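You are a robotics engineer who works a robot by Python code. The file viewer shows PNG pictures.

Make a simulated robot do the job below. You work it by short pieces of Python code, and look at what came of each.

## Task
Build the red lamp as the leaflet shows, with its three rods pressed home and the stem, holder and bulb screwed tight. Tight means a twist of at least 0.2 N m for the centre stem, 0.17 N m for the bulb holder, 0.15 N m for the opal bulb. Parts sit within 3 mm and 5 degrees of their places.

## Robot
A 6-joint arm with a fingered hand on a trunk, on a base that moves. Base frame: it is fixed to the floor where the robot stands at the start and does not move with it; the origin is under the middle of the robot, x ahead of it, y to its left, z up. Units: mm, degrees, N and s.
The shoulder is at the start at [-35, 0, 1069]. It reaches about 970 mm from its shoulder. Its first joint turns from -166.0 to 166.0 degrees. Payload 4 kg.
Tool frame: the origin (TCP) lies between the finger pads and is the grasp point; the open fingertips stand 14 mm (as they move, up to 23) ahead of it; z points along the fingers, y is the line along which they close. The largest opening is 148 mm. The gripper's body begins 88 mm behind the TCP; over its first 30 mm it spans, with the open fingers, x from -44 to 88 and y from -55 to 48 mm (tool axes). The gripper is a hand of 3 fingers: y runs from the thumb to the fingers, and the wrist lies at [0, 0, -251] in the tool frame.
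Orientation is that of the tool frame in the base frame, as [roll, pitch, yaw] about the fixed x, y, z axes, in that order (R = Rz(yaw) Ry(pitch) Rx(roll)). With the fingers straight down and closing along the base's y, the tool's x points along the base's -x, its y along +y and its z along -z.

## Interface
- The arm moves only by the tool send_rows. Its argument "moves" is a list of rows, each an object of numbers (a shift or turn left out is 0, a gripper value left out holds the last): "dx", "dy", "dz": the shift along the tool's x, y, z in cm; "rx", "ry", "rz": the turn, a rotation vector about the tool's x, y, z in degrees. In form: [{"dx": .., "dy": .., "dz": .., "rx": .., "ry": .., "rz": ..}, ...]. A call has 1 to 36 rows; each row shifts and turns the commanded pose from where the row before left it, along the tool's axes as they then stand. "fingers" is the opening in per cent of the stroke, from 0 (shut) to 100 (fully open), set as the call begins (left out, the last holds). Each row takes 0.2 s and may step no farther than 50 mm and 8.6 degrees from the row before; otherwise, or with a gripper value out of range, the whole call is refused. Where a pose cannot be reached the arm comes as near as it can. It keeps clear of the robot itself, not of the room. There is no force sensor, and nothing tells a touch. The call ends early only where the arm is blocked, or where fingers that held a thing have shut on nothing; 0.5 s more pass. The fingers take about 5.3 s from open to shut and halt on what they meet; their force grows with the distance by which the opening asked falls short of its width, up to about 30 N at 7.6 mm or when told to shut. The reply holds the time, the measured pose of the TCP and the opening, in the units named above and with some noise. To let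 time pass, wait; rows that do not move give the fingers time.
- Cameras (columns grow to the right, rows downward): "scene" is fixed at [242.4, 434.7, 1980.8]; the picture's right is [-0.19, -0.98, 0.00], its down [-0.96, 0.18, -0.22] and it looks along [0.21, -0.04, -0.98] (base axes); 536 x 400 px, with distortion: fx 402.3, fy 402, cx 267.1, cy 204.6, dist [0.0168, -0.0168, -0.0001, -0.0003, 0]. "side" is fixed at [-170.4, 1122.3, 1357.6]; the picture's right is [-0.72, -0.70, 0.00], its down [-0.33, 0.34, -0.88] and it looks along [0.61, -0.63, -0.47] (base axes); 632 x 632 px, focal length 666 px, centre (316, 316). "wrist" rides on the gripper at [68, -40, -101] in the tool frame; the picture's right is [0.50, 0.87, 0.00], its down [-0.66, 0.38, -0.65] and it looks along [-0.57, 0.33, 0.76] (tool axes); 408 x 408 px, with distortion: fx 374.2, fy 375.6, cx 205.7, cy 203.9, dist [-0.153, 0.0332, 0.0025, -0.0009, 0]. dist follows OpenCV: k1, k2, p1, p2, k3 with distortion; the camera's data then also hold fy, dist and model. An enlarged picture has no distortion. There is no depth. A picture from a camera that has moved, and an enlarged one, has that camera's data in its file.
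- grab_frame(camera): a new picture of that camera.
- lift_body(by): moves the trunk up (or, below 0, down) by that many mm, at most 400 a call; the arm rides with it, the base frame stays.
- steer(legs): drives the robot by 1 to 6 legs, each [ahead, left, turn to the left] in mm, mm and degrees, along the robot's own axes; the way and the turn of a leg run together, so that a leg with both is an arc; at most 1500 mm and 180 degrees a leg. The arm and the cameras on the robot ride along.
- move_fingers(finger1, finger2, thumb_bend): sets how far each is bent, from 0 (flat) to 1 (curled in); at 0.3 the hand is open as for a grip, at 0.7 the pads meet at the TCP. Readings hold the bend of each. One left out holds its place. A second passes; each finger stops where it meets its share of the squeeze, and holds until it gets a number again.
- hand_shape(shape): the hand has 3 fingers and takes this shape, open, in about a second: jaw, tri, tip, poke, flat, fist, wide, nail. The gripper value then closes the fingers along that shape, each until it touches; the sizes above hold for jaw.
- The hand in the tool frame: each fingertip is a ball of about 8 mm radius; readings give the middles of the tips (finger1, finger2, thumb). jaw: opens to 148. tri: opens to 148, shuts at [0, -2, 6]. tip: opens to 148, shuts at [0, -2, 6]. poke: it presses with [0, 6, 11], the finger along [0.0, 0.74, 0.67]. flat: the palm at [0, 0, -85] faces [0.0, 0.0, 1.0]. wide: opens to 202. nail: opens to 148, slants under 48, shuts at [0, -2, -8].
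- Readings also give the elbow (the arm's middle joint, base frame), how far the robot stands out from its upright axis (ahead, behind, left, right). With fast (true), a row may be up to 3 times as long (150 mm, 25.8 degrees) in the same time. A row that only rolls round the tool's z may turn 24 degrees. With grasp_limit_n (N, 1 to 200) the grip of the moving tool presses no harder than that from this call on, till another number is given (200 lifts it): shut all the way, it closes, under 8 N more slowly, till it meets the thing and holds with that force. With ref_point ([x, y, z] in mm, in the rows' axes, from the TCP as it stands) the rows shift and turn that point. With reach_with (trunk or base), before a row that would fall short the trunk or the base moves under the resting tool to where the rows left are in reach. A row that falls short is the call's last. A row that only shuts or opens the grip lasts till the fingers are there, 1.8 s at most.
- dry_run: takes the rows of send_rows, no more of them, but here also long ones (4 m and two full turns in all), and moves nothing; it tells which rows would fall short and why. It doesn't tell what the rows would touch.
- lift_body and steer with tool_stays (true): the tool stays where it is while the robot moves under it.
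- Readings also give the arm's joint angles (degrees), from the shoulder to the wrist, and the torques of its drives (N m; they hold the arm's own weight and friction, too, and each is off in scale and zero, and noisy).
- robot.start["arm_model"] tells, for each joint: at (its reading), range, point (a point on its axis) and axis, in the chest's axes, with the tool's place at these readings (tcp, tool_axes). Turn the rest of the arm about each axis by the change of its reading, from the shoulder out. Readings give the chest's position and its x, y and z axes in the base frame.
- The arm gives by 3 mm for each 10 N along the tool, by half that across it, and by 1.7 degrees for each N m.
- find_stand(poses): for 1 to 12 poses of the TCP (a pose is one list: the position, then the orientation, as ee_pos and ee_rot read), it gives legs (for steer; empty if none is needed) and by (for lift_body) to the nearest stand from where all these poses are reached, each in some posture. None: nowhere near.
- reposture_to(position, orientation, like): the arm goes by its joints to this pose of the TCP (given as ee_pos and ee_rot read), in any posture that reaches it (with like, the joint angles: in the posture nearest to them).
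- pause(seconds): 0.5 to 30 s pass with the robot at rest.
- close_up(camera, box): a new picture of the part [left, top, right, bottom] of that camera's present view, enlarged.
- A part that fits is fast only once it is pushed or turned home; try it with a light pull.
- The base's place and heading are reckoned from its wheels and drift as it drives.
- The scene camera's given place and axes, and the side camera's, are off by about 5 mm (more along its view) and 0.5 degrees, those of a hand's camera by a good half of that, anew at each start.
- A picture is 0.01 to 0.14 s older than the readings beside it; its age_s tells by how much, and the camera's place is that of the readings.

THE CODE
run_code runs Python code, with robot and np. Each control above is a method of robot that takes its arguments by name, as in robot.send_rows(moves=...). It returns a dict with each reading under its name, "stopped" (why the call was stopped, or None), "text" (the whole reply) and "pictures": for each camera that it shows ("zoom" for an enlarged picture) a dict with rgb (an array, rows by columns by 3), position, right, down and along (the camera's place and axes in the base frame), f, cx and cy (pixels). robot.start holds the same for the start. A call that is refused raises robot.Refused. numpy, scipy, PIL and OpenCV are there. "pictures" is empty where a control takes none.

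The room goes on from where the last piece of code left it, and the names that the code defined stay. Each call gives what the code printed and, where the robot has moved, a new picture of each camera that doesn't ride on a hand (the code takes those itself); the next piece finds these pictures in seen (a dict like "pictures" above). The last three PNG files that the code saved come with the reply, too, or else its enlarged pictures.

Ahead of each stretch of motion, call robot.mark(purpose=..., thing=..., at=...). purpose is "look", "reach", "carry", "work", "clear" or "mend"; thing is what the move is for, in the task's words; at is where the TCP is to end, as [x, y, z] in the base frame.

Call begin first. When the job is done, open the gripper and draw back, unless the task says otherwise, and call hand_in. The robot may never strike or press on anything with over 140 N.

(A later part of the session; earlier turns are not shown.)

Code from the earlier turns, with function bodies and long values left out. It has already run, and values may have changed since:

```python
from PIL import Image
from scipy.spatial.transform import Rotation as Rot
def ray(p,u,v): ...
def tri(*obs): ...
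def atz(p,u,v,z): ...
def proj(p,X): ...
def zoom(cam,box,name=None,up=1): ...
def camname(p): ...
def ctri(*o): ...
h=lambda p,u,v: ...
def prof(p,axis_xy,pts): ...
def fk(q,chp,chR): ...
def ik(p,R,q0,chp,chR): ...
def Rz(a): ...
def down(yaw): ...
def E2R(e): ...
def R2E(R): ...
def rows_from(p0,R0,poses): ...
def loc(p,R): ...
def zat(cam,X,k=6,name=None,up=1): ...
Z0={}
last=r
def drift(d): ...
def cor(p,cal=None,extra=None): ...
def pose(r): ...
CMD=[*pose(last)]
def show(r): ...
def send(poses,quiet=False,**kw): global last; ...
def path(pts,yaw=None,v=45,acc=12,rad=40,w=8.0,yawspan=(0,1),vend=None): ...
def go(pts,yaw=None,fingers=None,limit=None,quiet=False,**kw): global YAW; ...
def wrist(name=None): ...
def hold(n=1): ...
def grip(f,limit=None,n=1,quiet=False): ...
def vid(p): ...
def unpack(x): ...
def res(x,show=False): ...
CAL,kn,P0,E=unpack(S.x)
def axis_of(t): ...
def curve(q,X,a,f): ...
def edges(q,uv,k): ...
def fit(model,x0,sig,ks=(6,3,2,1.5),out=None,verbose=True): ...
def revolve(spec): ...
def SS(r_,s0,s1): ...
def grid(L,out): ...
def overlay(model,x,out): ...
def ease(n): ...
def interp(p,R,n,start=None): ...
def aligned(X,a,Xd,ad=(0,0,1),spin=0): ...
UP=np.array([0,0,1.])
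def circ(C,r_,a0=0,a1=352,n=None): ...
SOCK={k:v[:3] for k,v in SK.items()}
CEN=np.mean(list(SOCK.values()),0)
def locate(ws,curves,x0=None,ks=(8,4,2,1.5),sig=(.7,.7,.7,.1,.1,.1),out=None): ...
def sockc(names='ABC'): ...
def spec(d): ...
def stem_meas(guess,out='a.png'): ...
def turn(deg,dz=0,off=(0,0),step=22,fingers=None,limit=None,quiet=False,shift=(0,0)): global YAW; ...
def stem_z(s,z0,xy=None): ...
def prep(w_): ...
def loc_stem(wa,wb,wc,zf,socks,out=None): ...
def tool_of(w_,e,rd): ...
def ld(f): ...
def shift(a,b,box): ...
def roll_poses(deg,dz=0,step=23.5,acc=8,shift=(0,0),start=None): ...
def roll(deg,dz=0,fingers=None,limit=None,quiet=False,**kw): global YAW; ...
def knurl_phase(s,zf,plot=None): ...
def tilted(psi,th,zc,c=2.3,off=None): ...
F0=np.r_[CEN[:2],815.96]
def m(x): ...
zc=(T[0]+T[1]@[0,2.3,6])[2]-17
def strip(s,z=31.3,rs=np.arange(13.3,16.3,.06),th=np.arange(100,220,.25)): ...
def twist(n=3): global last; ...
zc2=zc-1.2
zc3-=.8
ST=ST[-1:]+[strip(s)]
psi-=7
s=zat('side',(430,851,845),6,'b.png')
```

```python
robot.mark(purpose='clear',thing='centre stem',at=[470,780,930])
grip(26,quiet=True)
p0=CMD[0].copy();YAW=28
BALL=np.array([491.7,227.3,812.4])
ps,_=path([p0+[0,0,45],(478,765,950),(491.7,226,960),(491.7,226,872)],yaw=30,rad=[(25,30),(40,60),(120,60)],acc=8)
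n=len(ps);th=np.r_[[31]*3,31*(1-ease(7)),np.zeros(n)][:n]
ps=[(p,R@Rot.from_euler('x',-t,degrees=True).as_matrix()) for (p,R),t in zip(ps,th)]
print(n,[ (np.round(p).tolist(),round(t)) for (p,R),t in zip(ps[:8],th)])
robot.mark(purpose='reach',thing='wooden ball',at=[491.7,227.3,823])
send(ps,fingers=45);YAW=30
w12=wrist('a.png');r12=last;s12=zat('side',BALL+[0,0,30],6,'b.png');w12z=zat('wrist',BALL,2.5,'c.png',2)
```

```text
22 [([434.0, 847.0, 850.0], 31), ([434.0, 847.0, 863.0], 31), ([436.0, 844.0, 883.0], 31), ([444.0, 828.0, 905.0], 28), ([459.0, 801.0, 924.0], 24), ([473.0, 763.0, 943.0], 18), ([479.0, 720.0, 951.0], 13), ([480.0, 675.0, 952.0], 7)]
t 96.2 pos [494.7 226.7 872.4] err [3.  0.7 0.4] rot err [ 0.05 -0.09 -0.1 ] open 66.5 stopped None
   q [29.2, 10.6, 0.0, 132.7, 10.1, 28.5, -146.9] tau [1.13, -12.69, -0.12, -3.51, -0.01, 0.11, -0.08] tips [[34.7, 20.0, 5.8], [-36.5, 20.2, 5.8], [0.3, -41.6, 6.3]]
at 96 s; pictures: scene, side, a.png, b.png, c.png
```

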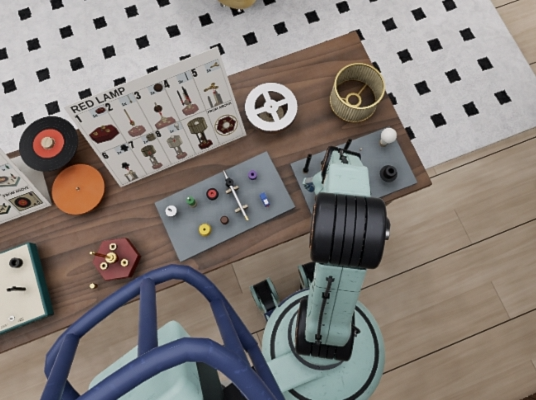

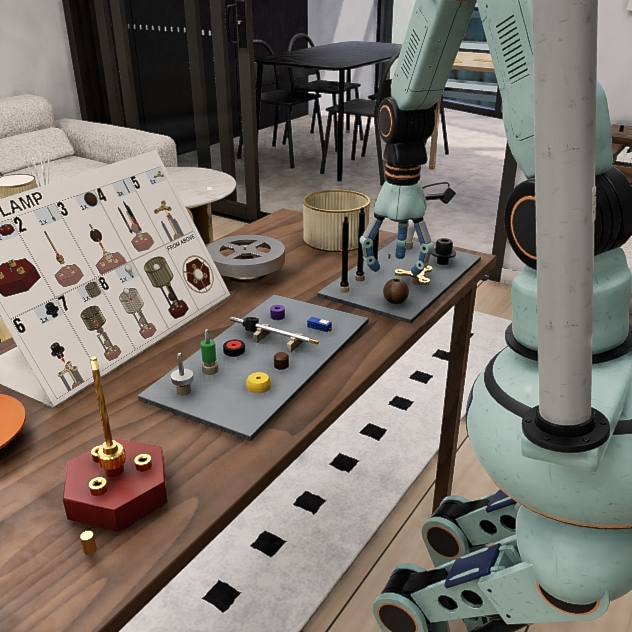

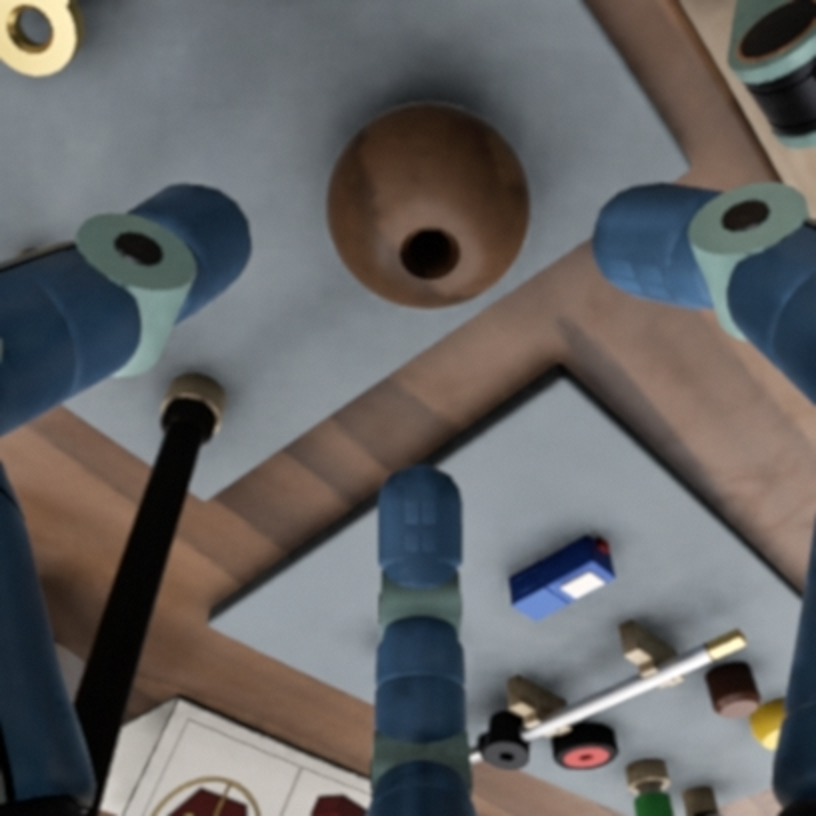

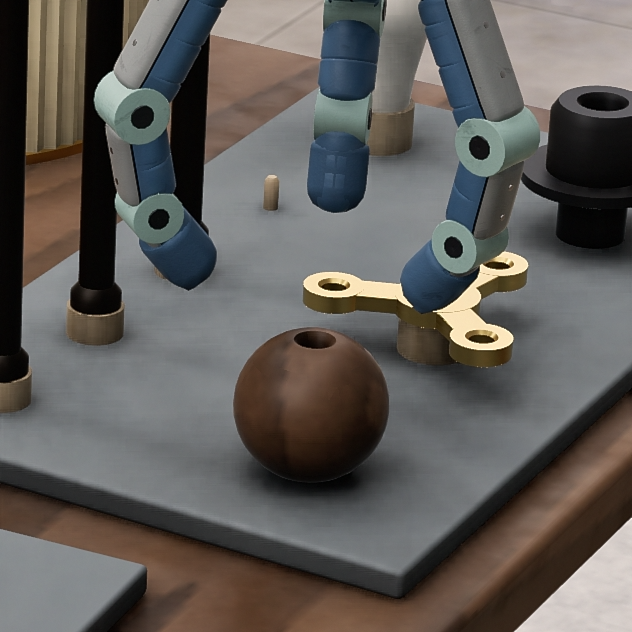

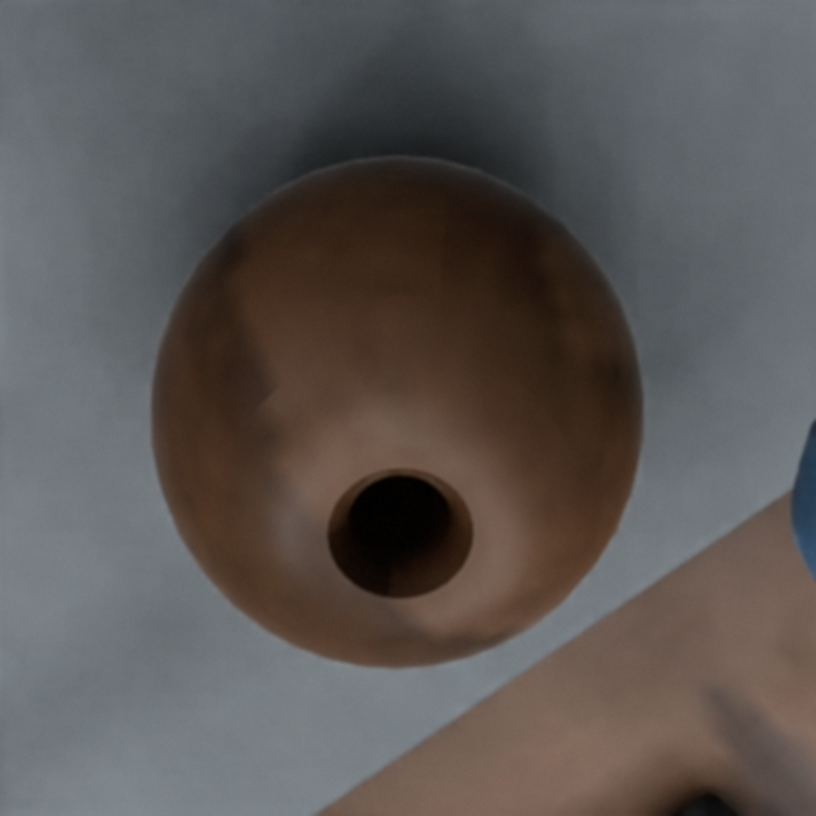

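```python
cs=[cor(prep(Z0['ball','scene'])),cor(prep(Z0['ball','side']))]
bf=lambda d:[('b',d[0],0,-170,170),('c',d[1],d[2],0,352)]
xb=fit(lambda x:[(q,curve(q,x[:3],UP,f)) for q in cs for f in bf(x[3:])],np.r_[BALL,23.7,6.3,22.7],[2,2,2,1,.5,1]);BD=xb[3:]
def loc_part(ws,X,fs,out=None,more=None,ks=(14,7,3,2),a=UP):
    def m(x):
        L=[]
        for w_ in ws:
            q=cor(prep(w_),extra=x);L+=[(q,curve(q,X,a,f)) for f in fs]+[(q,C) for C in (more or [])]
        return L
    e=fit(m,np.zeros(6),[2,2,1,.1,.1,.1],ks=ks)
    if out: overlay(m,e,out)
    T=tool_of(ws[0],e,last);print('true tcp',T[0],'cmd-true',CMD[0]-T[0],'part-tcp',X-T[0]);return T,e
T,e=loc_part([w12z],xb[:3],bf(BD))
off=CMD[0]-T[0];tgt=xb[:3]+[0,0,11]+off
assert np.abs(off).max()<5
go([tgt+[0,0,20],tgt],v=22,acc=9,fingers=38)
w13z=zat('wrist',xb[:3],1.9);T,e=loc_part([w13z],xb[:3],[('b',BD[0],0,-60,60),('b',BD[0],0,140,220),('c',BD[1],BD[2],0,352)],'a.png')
```

```text
fit [491.44 227.47 812.39  23.73   6.31  22.16] sd [0.04 0.04 0.07 0.03 0.03 0.07] n 172 med 0.04
fit [-0.89  0.72  0.37 -0.04  0.01  0.  ] sd [0.21 0.21 0.15 0.07 0.07 0.1 ] n 86 med 0.22
true tcp [493.32 226.66 872.27] cmd-true [-1.62 -0.66 -0.27] part-tcp [ -1.88   0.81 -59.88]
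t 97.5 pos [492.8 226.6 822.5] err [ 2.98 -0.21 -0.62] rot err [0. 0. 0.] open 56.7 stopped None
   q [28.6, 18.1, 0.0, 133.8, 13.9, 19.9, -150.5] tau [0.93, -14.45, 0.04, -2.46, -0.01, 0.07, -0.16] tips [[30.9, 18.3, 5.8], [-31.2, 17.8, 6.4], [0.0, -36.4, 6.2]]
fit [-0.82 -0.74 -0.83  0.05 -0.02  0.  ] sd [0.19 0.17 0.14 0.08 0.08 0.1 ] n 69 med 0.16
true tcp [491.68 226.99 821.24] cmd-true [-1.86 -0.18  1.88] part-tcp [-0.24  0.47 -8.86]
at 98 s; pictures: scene, side, a.png
```

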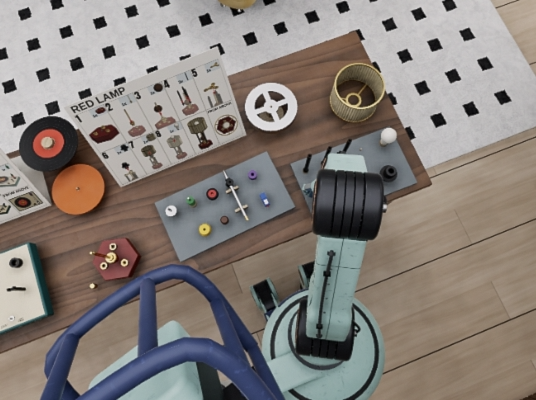

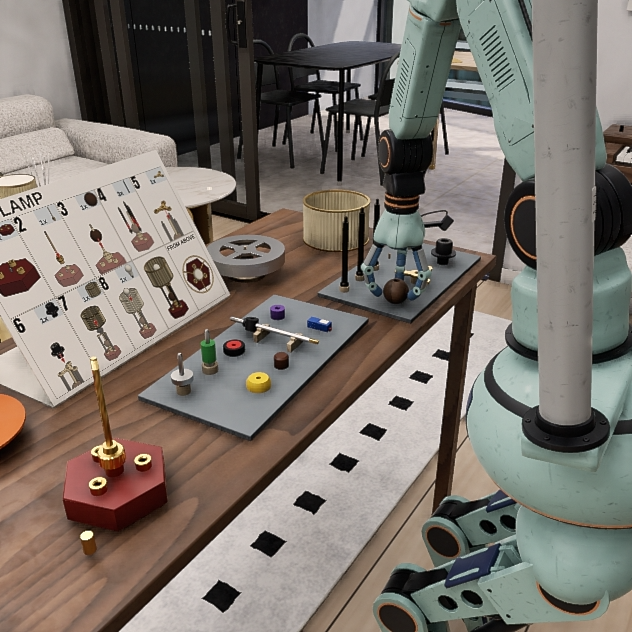

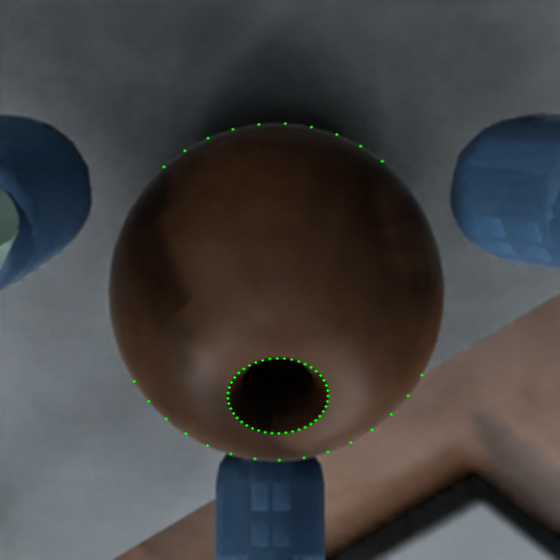

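```python
p=CMD[0]+[-.2,.4,1.5];send([(p,CMD[1])]*4,fingers=0,grasp_limit_n=12)
assert last['opening']>38
robot.mark(purpose='carry',thing='wooden ball',at=[430.8,852.3,893])
x,y=CMD[0][:2]
go([(x,y,900),(440,700,1050),(430.7,851,1050),(430.7,851,1014)],yaw=35,rad=[(55,80),(150,70),(70,25)],acc=9)
w14=wrist('a.png');s14=zat('side',np.r_[CEN[:2],990],6,'b.png');w14z=zoom('wrist',[95,0,325,250],'c.png',2)
```

```text
t 98.8 pos [492.2 227.7 823.1] err [ 2.58  0.49 -1.52] rot err [ 0.05 -0.09 -0.1 ] open 41.8 stopped None
   q [28.4, 17.8, 0.0, 133.9, 13.7, 20.1, -150.1] tau [0.82, -14.03, -0.11, -2.5, -0.02, 0.11, -0.06] tips [[23.7, 13.3, 6.2], [-24.0, 13.9, 5.3], [0.0, -28.1, 5.5]]
t 103.4 pos [ 430.2  852.1 1012.7] err [-0.5  1.1 -1.3] rot err [-0.08 -0.06  0.1 ] open 41.3 stopped None
   q [-54.5, 30.1, 0.0, 74.4, -8.8, 69.9, -57.1] tau [-2.47, -20.96, -0.37, -5.97, -0.07, 0.09, -0.05] tips [[23.6, 13.5, 6.2], [-25.6, 14.9, 5.6], [0.0, -28.1, 5.5]]
at 103 s; pictures: scene, side, a.png, b.png, c.png
```

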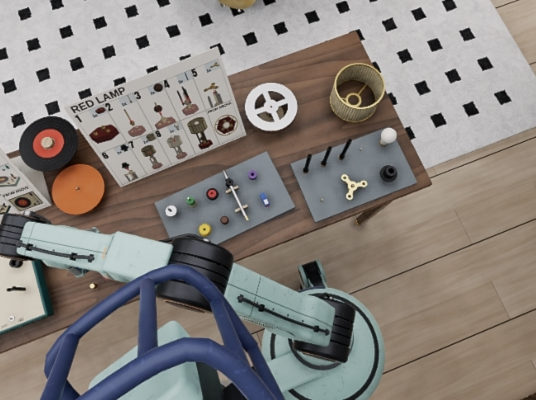

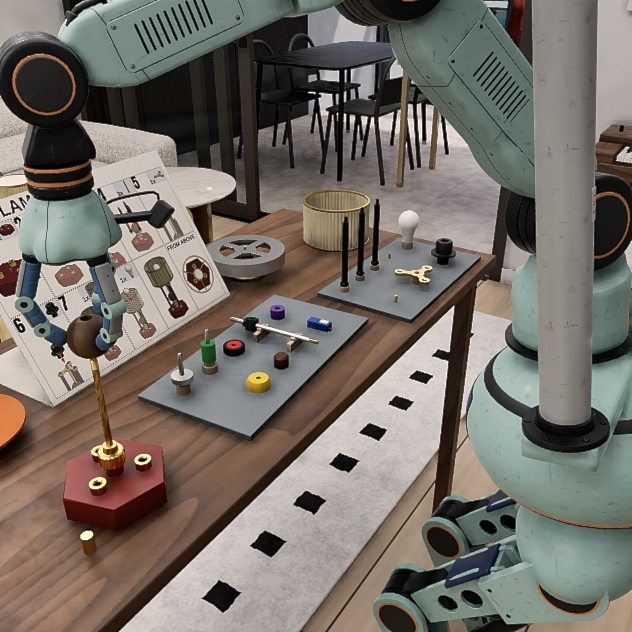

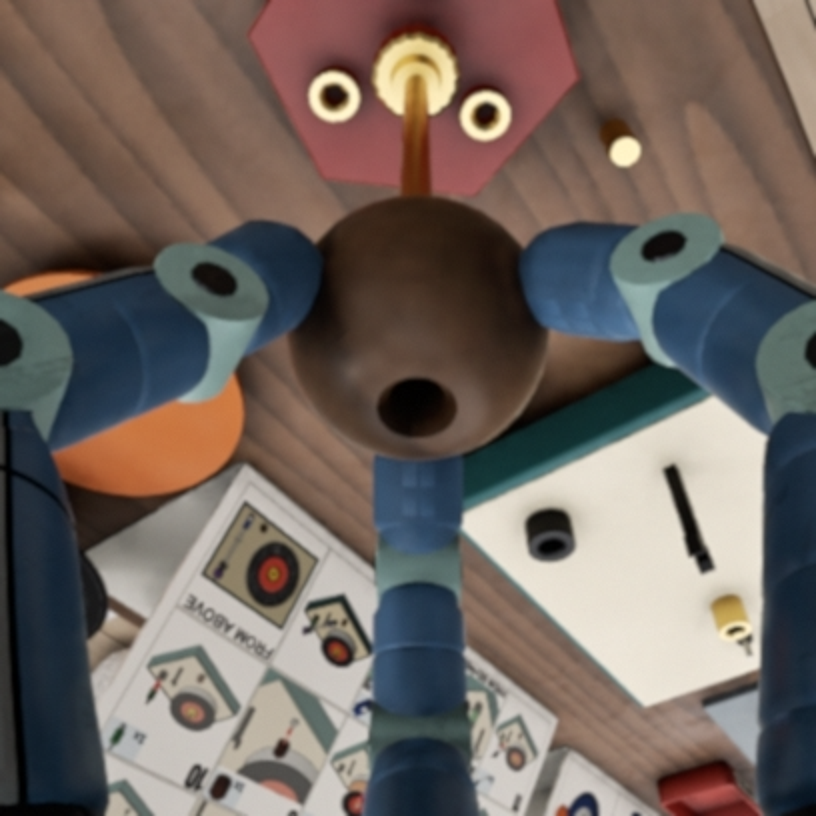

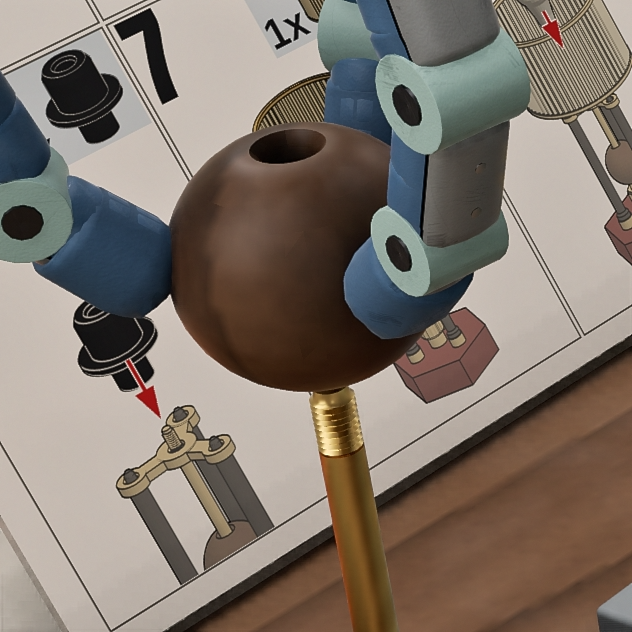

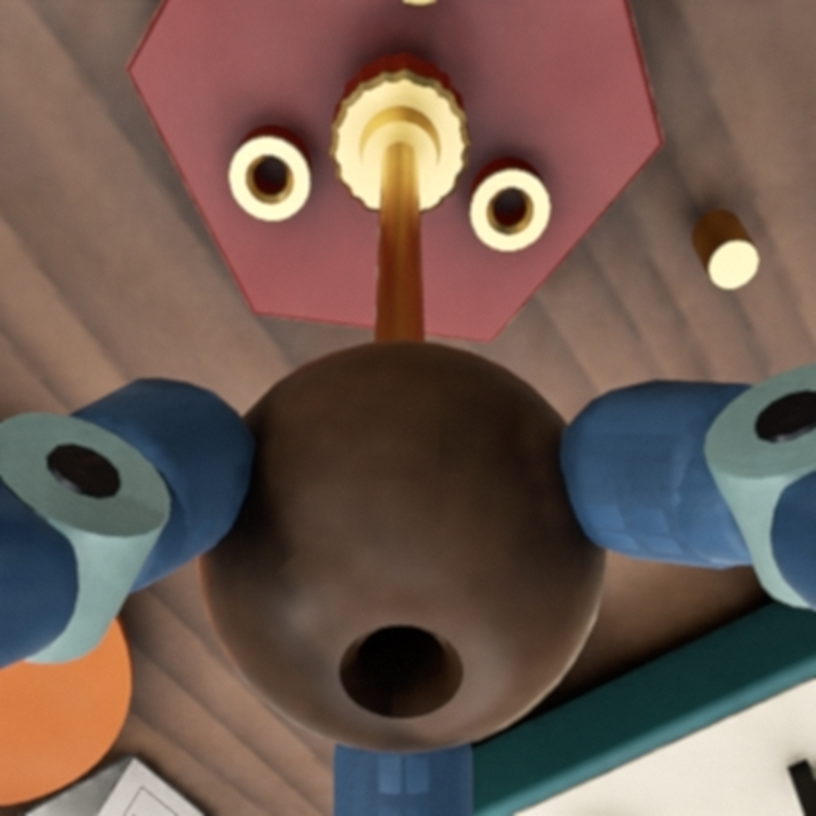

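```python
qs=cor(prep(s14));prep(w14z)
nrm=np.cross(UP,CEN-qs['position']);nrm/=np.linalg.norm(nrm)
xs=fit(lambda x:[(qs,curve(qs,F0+x[0]*nrm+[0,0,x[1]],UP,f)) for f in SS(4,112,144)+[('c',4,146,-60,60)]],[0,0],[2,2],ks=(8,4,2));print('stem top lateral',xs[0]*nrm)
def m(x):
    q=cor(w14z,extra=x[:6]);X=x[6:9];a=axis_of(x[9:11])
    return [(q,C) for C in sockc('AC')]+[(q,curve(q,F0,UP,f)) for f in SS(4,60,120)+[('c',8.05,31.9,-80,80),('c',8.05,40.4,-80,80)]]+\
      [(q,curve(q,X,a,f)) for f in [('b',BD[0],0,-80,80),('b',BD[0],0,135,225),('c',BD[1],BD[2],0,352)]]+\
      [(qs,curve(qs,X,a,f)) for f in [('b',BD[0],0,-35,35),('b',BD[0],0,160,200),('c',BD[1],BD[2],0,352)]]
x=fit(m,np.r_[np.zeros(6),430.5,852,1002.5,0,0],[1.5,1.5,1.5,.12,.12,.12,3,3,3,3,3],ks=(14,7,3,2));overlay(m,x,'a.png')
T=tool_of(w14z,x[:6],last);print('tcp',T[0],CMD[0]-T[0]);print('ball-centre',x[6:9]-CEN,'bottom',x[6:9]-22*axis_of(x[9:11])-CEN)
```

```text
fit [-0.09  0.85] sd [0.02 0.03] n 39 med 0.18
stem top lateral [-0.04 -0.08  0.  ]
fit [  -1.2    -0.24   -0.16    0.02   -0.1     0.1   429.9   852.   1002.62    0.41    0.08] sd [0.17 0.15 0.11 0.03 0.03 0.06 0.11 0.07 0.06 0.12 0.13] n 372 med 0.29
tcp [ 429.2   852.18 1013.36] [ 1.5  -1.18  0.64]
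ball-centre [ -0.86  -0.35 175.49] bottom [ -1.02  -0.38 153.49]
at 103 s; pictures: a.png
```

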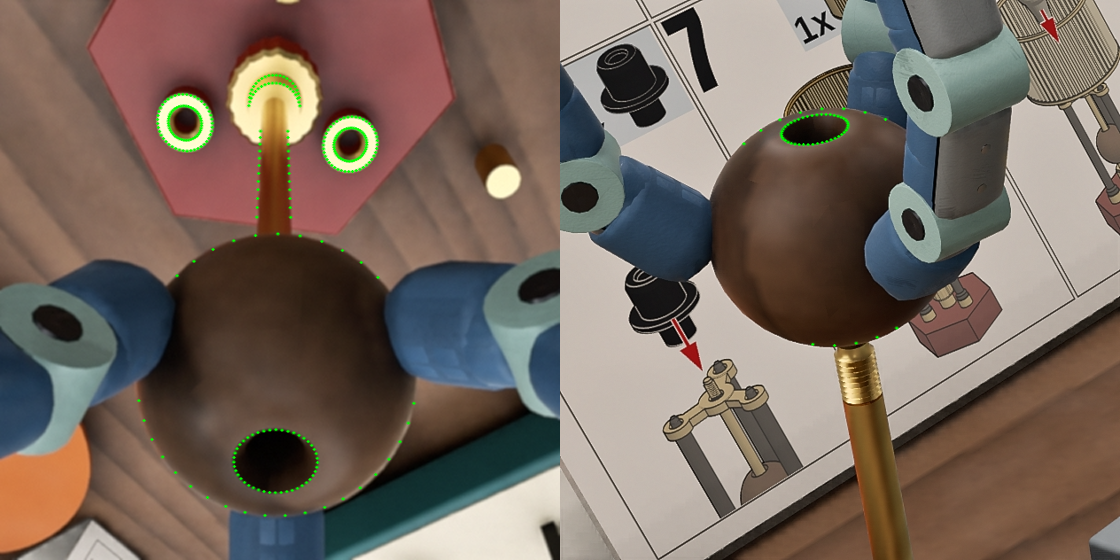

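```python
t0=last['joint torques'][1];R=CMD[1];p0=CMD[0]+[1.0,.3,0]
send([(p0+[0,0,-d],R) for d in (1.5,4,7,11,15,20)])
if abs(last['joint torques'][1]-t0)<2.5:
    go([(431.5,851.2,892.7)],v=20,acc=7)
wrist('a.png');s=zat('side',np.r_[CEN[:2],915],3.5,'b.png')
```

```text
t 104.8 pos [432.7 852.  993.3] err [ 1.   0.7 -0.7] rot err [-0.08 -0.06  0.1 ] open 41.2 stopped None
   q [-54.0, 31.1, 0.0, 76.1, -8.8, 67.3, -57.2] tau [-2.14, -21.02, -0.37, -5.82, -0.41, 0.0, -0.08] tips [[23.6, 13.5, 6.2], [-24.0, 13.5, 6.4], [0.0, -28.1, 5.5]]
t 106.7 pos [431.5 851.7 889.9] err [ 0.   0.5 -2.8] rot err [-0.19 -0.25  0.1 ] open 41.0 stopped None
   q [-52.6, 37.8, 0.0, 81.9, -9.8, 54.8, -56.4] tau [-1.46, -21.95, -0.27, -5.44, -0.58, -0.05, -0.04] tips [[23.5, 14.4, 5.9], [-24.0, 13.5, 6.4], [0.7, -26.7, 5.0]]
at 107 s; pictures: scene, side, a.png, b.png
```

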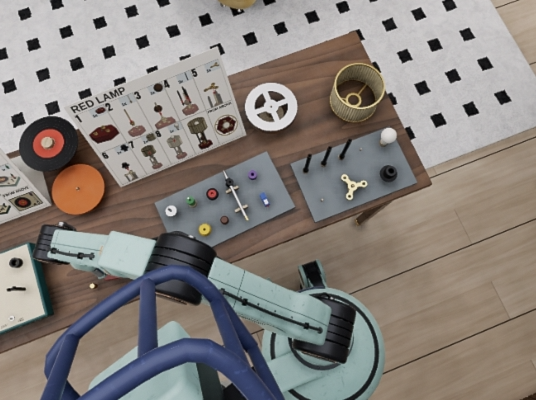

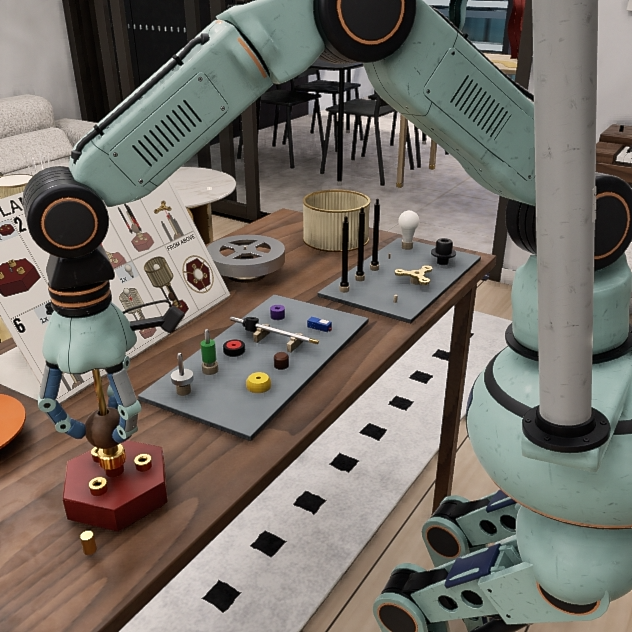

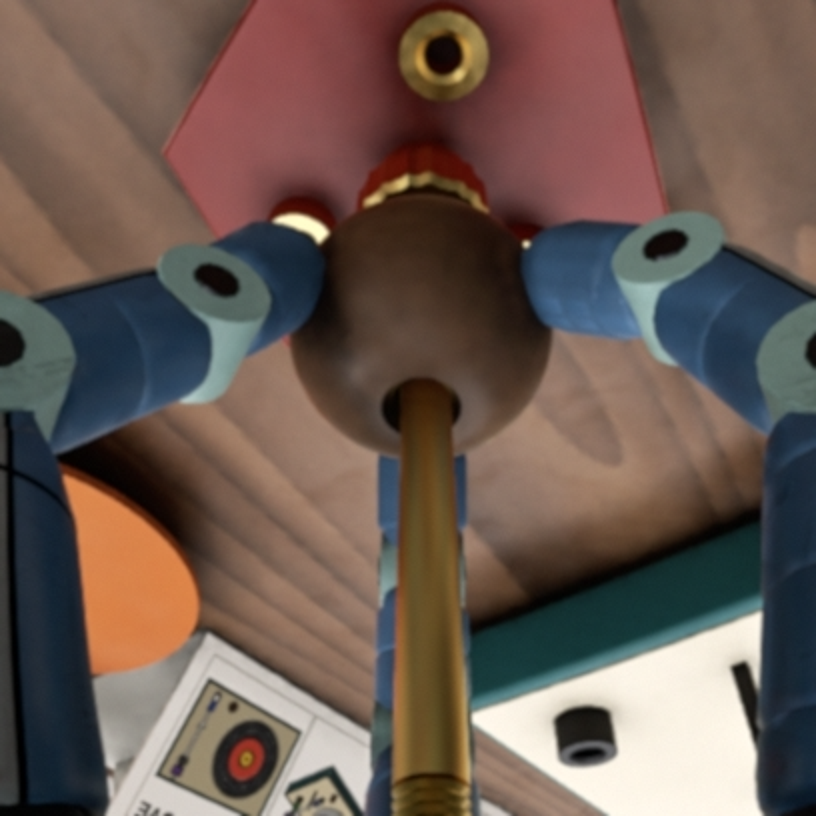

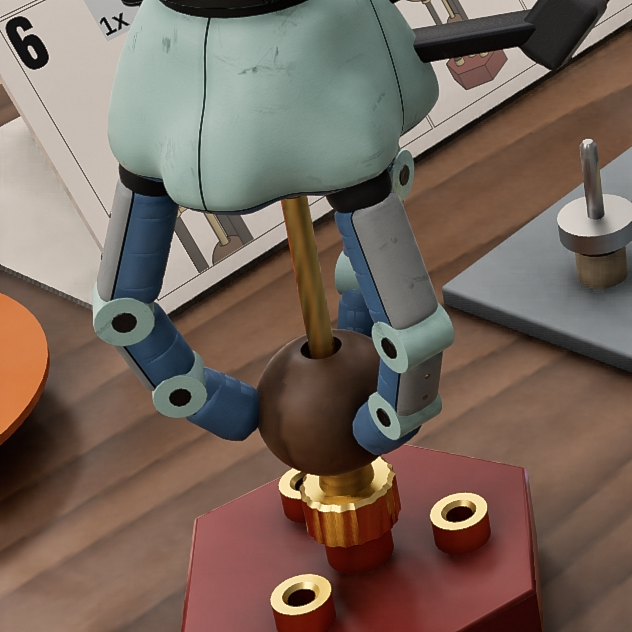

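```python
RODF=lambda d:SS(d[0],25,135)+[('c',d[0],d[1],-80,80)]+SS(d[2],141,146)
ROD={}
for k in ('rod1','rod2','rod3'):
    cs=[cor(prep(Z0[k,'scene'])),cor(prep(Z0[k,'side']))]
    m=lambda x:[(q,curve(q,np.r_[x[:2],789.2],axis_of(x[2:4]),f)) for q in cs for f in SS(x[4],28,125)]
    ROD[k]=fit(m,np.r_[P0[k][:2],0,0,6],[2,2,1,1,.5])
robot.mark(purpose='clear',thing='wooden ball',at=[431,851,1010])
grip(37,quiet=True)
robot.mark(purpose='reach',thing='rod',at=[593.3,256.3,876])
x,y=CMD[0][:2];g=np.r_[ROD['rod1'][:2],876]+[-1.5,-.6,.8]
go([(x,y,1035),(g[0],g[1],1010),g],yaw=54,rad=[(38,70),(110,45)],acc=10,yawspan=(.15,.85))
w15=wrist('a.png');s15=zat('side',g,5,'b.png');s=zat('side',np.r_[CEN[:2],865],6,'c.png')
q=cor(prep(s));fit(lambda x:[(q,curve(q,np.r_[CEN[:2],x[0]],UP,('b',BD[0],0,20,340)))],[879],[3])
```

```text
fit [593.08 256.36  -0.14   0.16   5.83] sd [0.32 0.31 0.22 0.2  0.03] n 48 med 0.01
fit [604.28 197.08  -0.14   0.18   5.8 ] sd [0.39 0.41 0.26 0.27 0.03] n 46 med 0.01
fit [615.31 138.05  -0.01   0.02   5.79] sd [0.46 0.51 0.31 0.34 0.03] n 48 med 0.01
t 112.9 pos [594.1 257.9 876.4] err [ 2.52  2.14 -0.4 ] rot err [-0. -0.  0.] open 54.3 stopped None
   q [21.2, 18.6, 0.0, 115.6, 5.9, 36.7, -158.9] tau [0.82, -16.3, -0.39, -4.48, -0.02, 0.07, -0.08] tips [[31.2, 17.2, 5.6], [-30.4, 17.8, 6.3], [0.2, -35.4, 7.0]]
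fit [879.14] sd [0.05] n 36 med 0.63
at 113 s; pictures: scene, side, a.png, b.png, c.png
```

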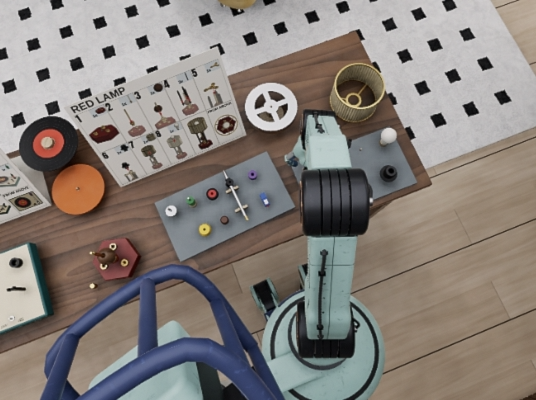

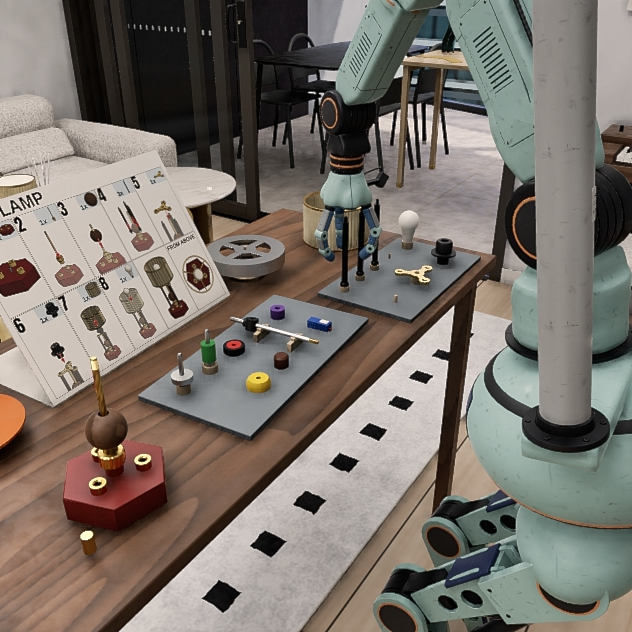

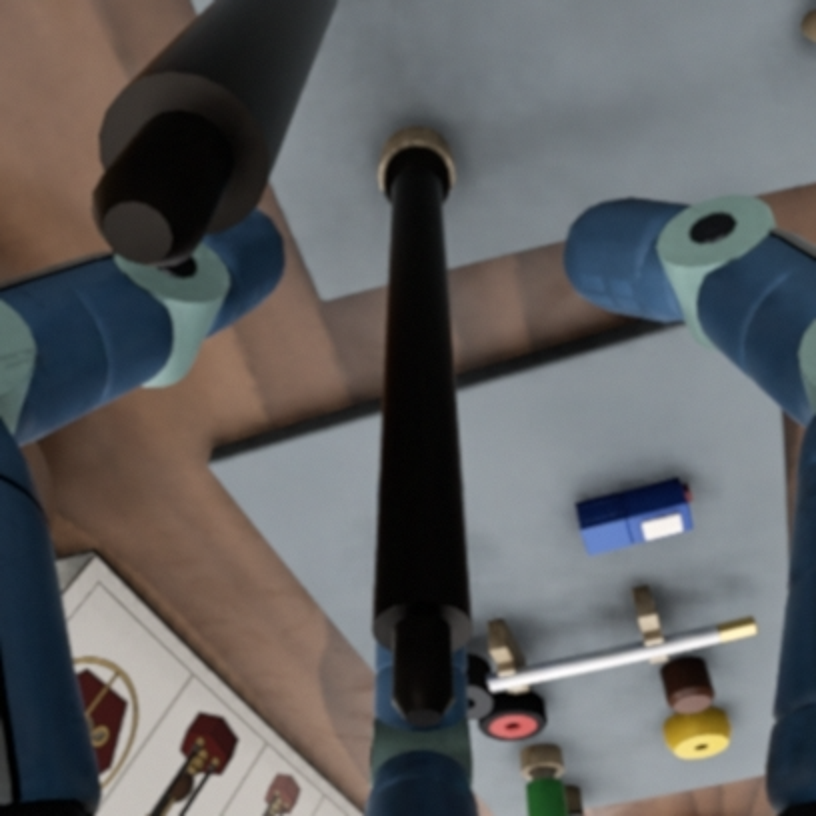

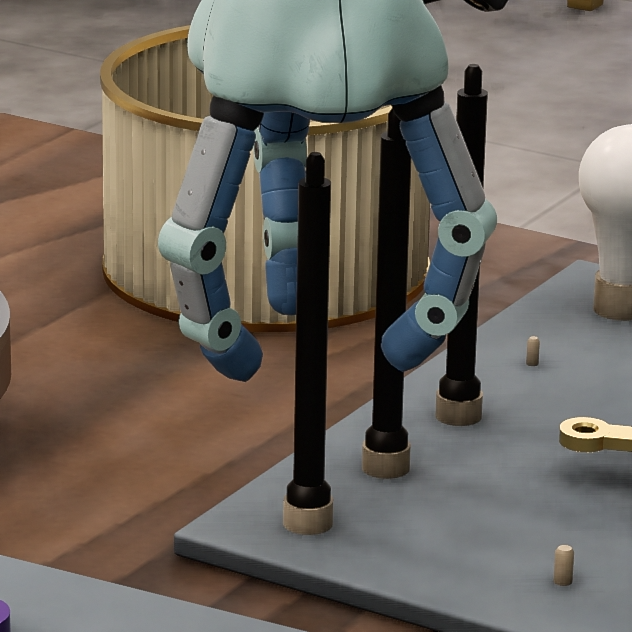

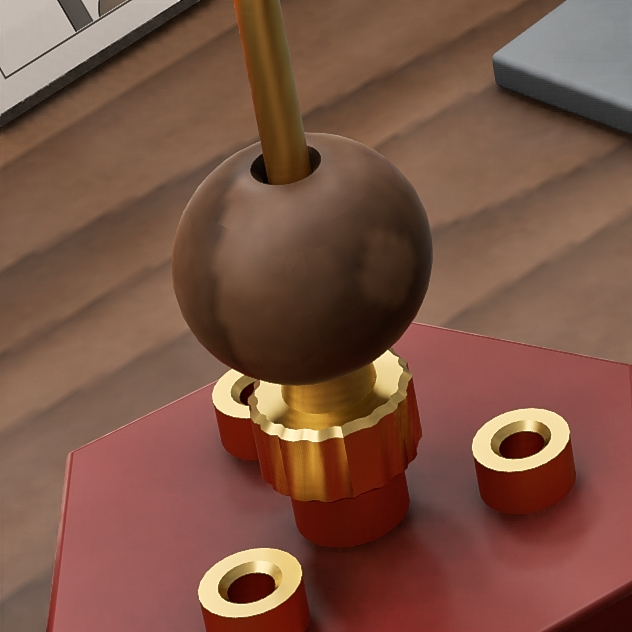

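```python
def rod_pics(): return prep(zoom('wrist',[120,40,300,220])),prep(zoom('wrist',[120,200,300,380]))
wa,wb=rod_pics();qs=cor(prep(s15));X=np.r_[ROD['rod1'][:2]+[-.2,.2],789.2]
def m(x):
    qa,qb=cor(wa,extra=x[:6]),cor(wb,extra=x[:6]);r_,sh,rp,top=x[6:10]
    return [(qa,curve(qa,X,UP,f)) for f in SS(r_,35,100)]+[(qb,curve(qb,X,UP,f)) for f in SS(r_,105,135)+[('c',r_,sh,-120,120),('c',x[10],top,0,352)]+SS(rp,143,146.5)]+\
           [(qs,curve(qs,X,UP,f)) for f in SS(r_,25,135)+[('c',x[10],top,120,240),('c',r_,sh,100,135),('c',r_,sh,-135,-100)]]
x=fit(m,np.r_[np.zeros(6),5.8,139,3.4,150.4,2],[2,2,2,.1,.1,.1,.3,1,.3,1,.3],ks=(12,6,3,2));overlay(m,x,'a.png');RDm=x[6:]
T=tool_of(wa,x[:6],last);print(T[0],CMD[0]-T[0],X-T[0])
```

```text
fit [ -0.6    2.96  -0.62  -0.1    0.01   0.     5.69 139.99   4.95 150.96   2.54] sd [0.14 0.52 0.28 0.09 0.02 0.1  0.04 0.1  0.04 0.06 0.03] n 177 med 0.24
[592.67 260.28 874.75] [-1.09 -4.52  2.05] [  0.21  -3.72 -85.55]
at 113 s; pictures: a.png
```

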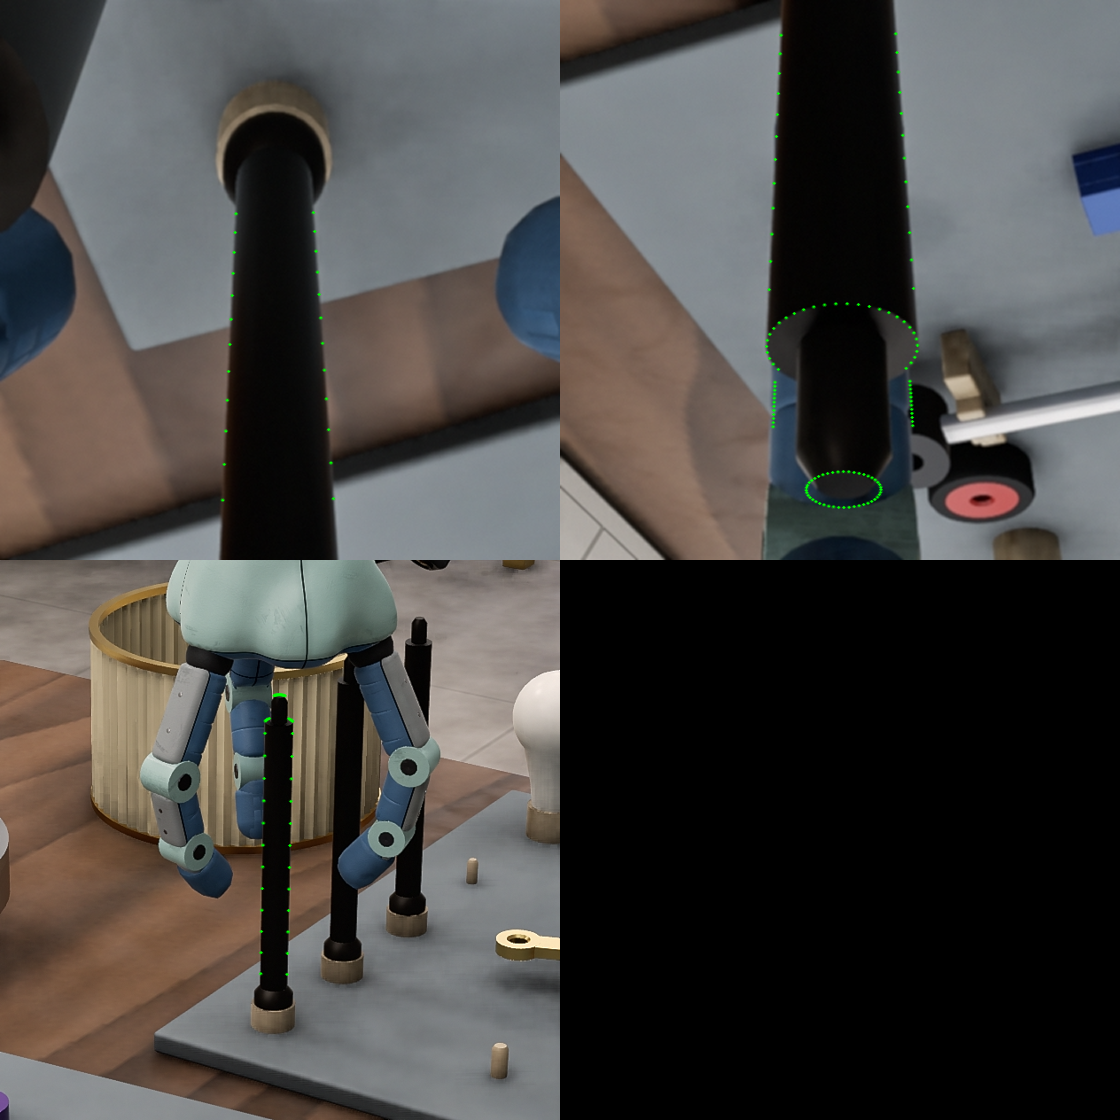

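```python
def m(x):
    qa,qb=cor(wa,extra=x[:6]),cor(wb,extra=x[:6]);r_,sh,rc,zc_=x[6:10]
    return [(qa,curve(qa,X,UP,f)) for f in SS(r_,35,100)+[('c',rc,zc_,-130,130),('c',rc,0,-60,60)]]+[(qb,curve(qb,X,UP,f)) for f in SS(r_,105,135)+[('c',r_,sh,-120,120)]]+\
           [(qs,curve(qs,X,UP,f)) for f in SS(r_,25,135)+[('c',r_,sh,100,135),('c',r_,sh,-135,-100),('c',rc,zc_,-90,90),('c',rc,0,-80,80)]+SS(rc,1,9)]]
x=fit(m,np.r_[-.6,1.5,0,0,0,0,5.75,139.7,9.4,11],[2,2,2,.1,.1,.1,.3,1,.3,1],ks=(6,3,2,2));overlay(m,x,'a.png');RDm=x[6:]
T=tool_of(wa,x[:6],last);print(T[0],CMD[0]-T[0],X-T[0])
```

```text
Traceback (most recent call last):
  File "code52", line 5
    [(qs,curve(qs,X,UP,f)) for f in SS(r_,25,135)+[('c',r_,sh,100,135),('c',r_,sh,-135,-100),('c',rc,zc_,-90,90),('c',rc,0,-80,80)]+SS(rc,1,9)]]
                                                                                                                                               ^
SyntaxError: unmatched ']'
at 113 s; pictures: none, as the robot has not moved
```

```python
def m(x):
    qa,qb=cor(wa,extra=x[:6]),cor(wb,extra=x[:6]);r_,sh,rc,zc_=x[6:10]
    return [(qa,curve(qa,X,UP,f)) for f in SS(r_,35,100)+[('c',rc,zc_,-130,130),('c',rc,0,-60,60)]]+[(qb,curve(qb,X,UP,f)) for f in SS(r_,105,135)+[('c',r_,sh,-120,120)]]+\
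           [(qs,curve(qs,X,UP,f)) for f in SS(r_,25,135)+[('c',r_,sh,100,135),('c',r_,sh,-135,-100),('c',rc,zc_,-90,90),('c',rc,0,-80,80)]+SS(rc,1,9)]
x=fit(m,np.r_[-.6,1.5,0,0,0,0,5.75,139.7,9.4,11],[2,2,2,.1,.1,.1,.3,1,.3,1],ks=(6,3,2,2));overlay(m,x,'a.png');RDm=x[6:]
T=tool_of(wa,x[:6],last);print(T[0],CMD[0]-T[0],X-T[0])
```

```text
fit [ -0.75   0.89   1.08  -0.13   0.03   0.     5.84 140.26   9.44  12.17] sd [0.14 0.32 0.12 0.08 0.02 0.1  0.02 0.08 0.03 0.07] n 217 med 0.23
[592.49 258.15 876.4 ] [-0.91 -2.39  0.4 ] [  0.39  -1.59 -87.2 ]
at 113 s; pictures: a.png
```

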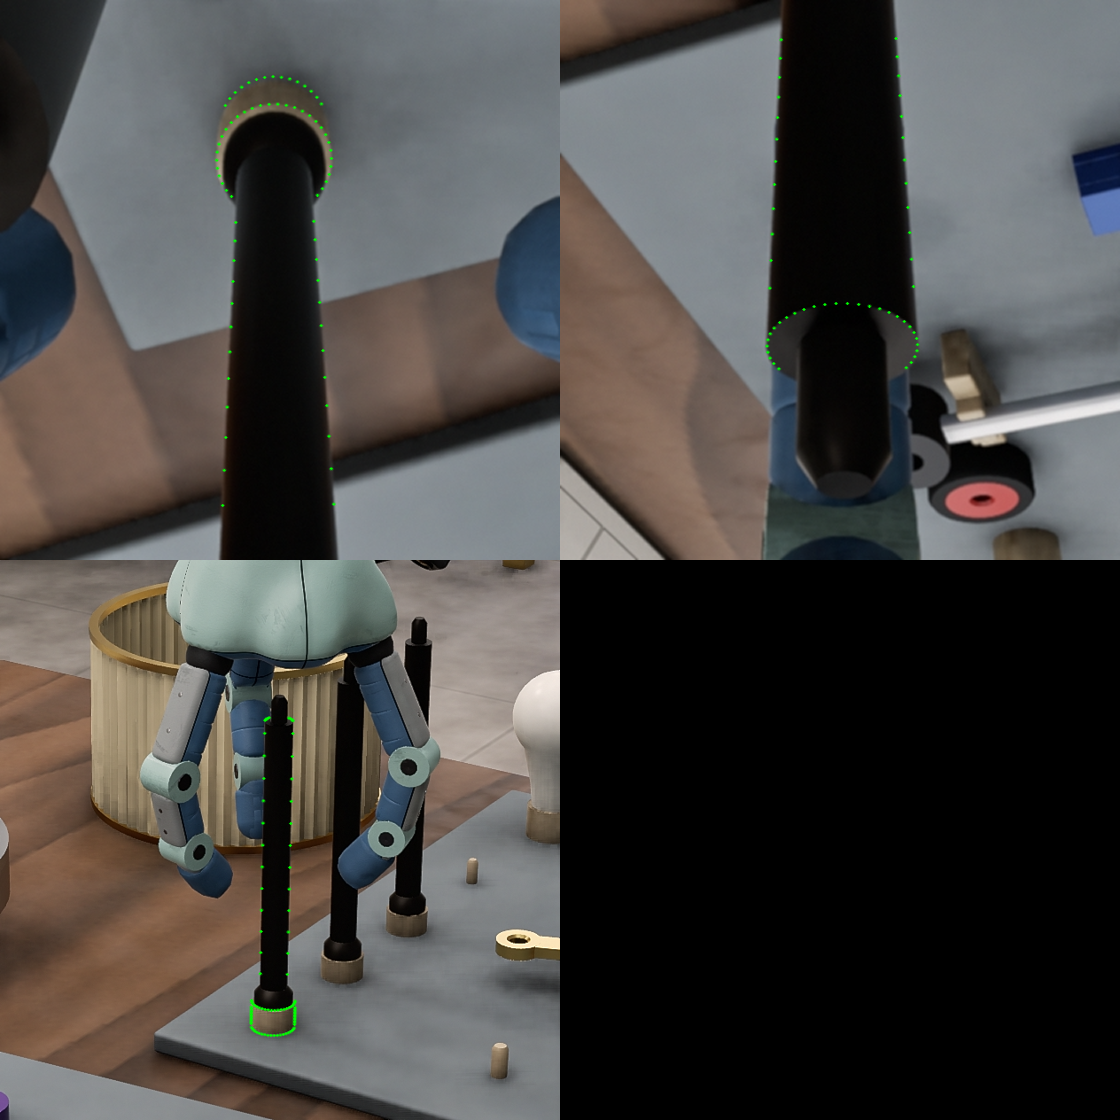

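```python
p=CMD[0]+[.4,-1.8,0];send([(p,CMD[1])]*9,fingers=0,grasp_limit_n=200)
assert 6<last['opening']<14
robot.mark(purpose='carry',thing='rod',at=[464.8,851.2,904])
x,y=CMD[0][:2];OFF=np.array([.7,-1.2,.5])
go([(x,y,965),(490,850,985),np.r_[SOCK['A'][:2],921]+OFF+[4,0,0]],yaw=88,rad=[(55,80),(110,45)],acc=8,yawspan=(.1,.8))
w16=wrist('a.png');s16=zat('side',SOCK['A']+[0,0,60],3.5,'b.png');wa,wb=rod_pics();wc=prep(zoom('wrist',[90,0,330,170],'c.png',2))
```

```text
t 115.1 pos [593.3 255.2 876.2] err [ 1.32  1.24 -0.6 ] rot err [-0.06 -0.08  0.  ] open 8.4 stopped None
   q [21.5, 18.7, 0.0, 115.5, 6.0, 36.7, -159.2] tau [1.03, -16.25, 0.17, -4.32, -0.03, 0.06, -0.05] tips [[8.8, 4.6, 4.5], [-9.9, 6.8, 4.5], [0.0, -8.9, 4.6]]
t 119.9 pos [469.9 852.5 918.8] err [ 0.39  2.53 -2.7 ] rot err [-0.31 -0.19 -0.1 ] open 8.5 stopped None
   q [-49.8, 38.0, 0.0, 75.4, -8.9, 60.7, -113.3] tau [-2.35, -22.9, 0.22, -5.84, -0.08, 0.05, -0.08] tips [[9.2, 4.7, 5.3], [-9.9, 6.8, 4.5], [0.3, -9.0, 4.2]]
at 120 s; pictures: scene, side, a.png, b.png, c.png
```

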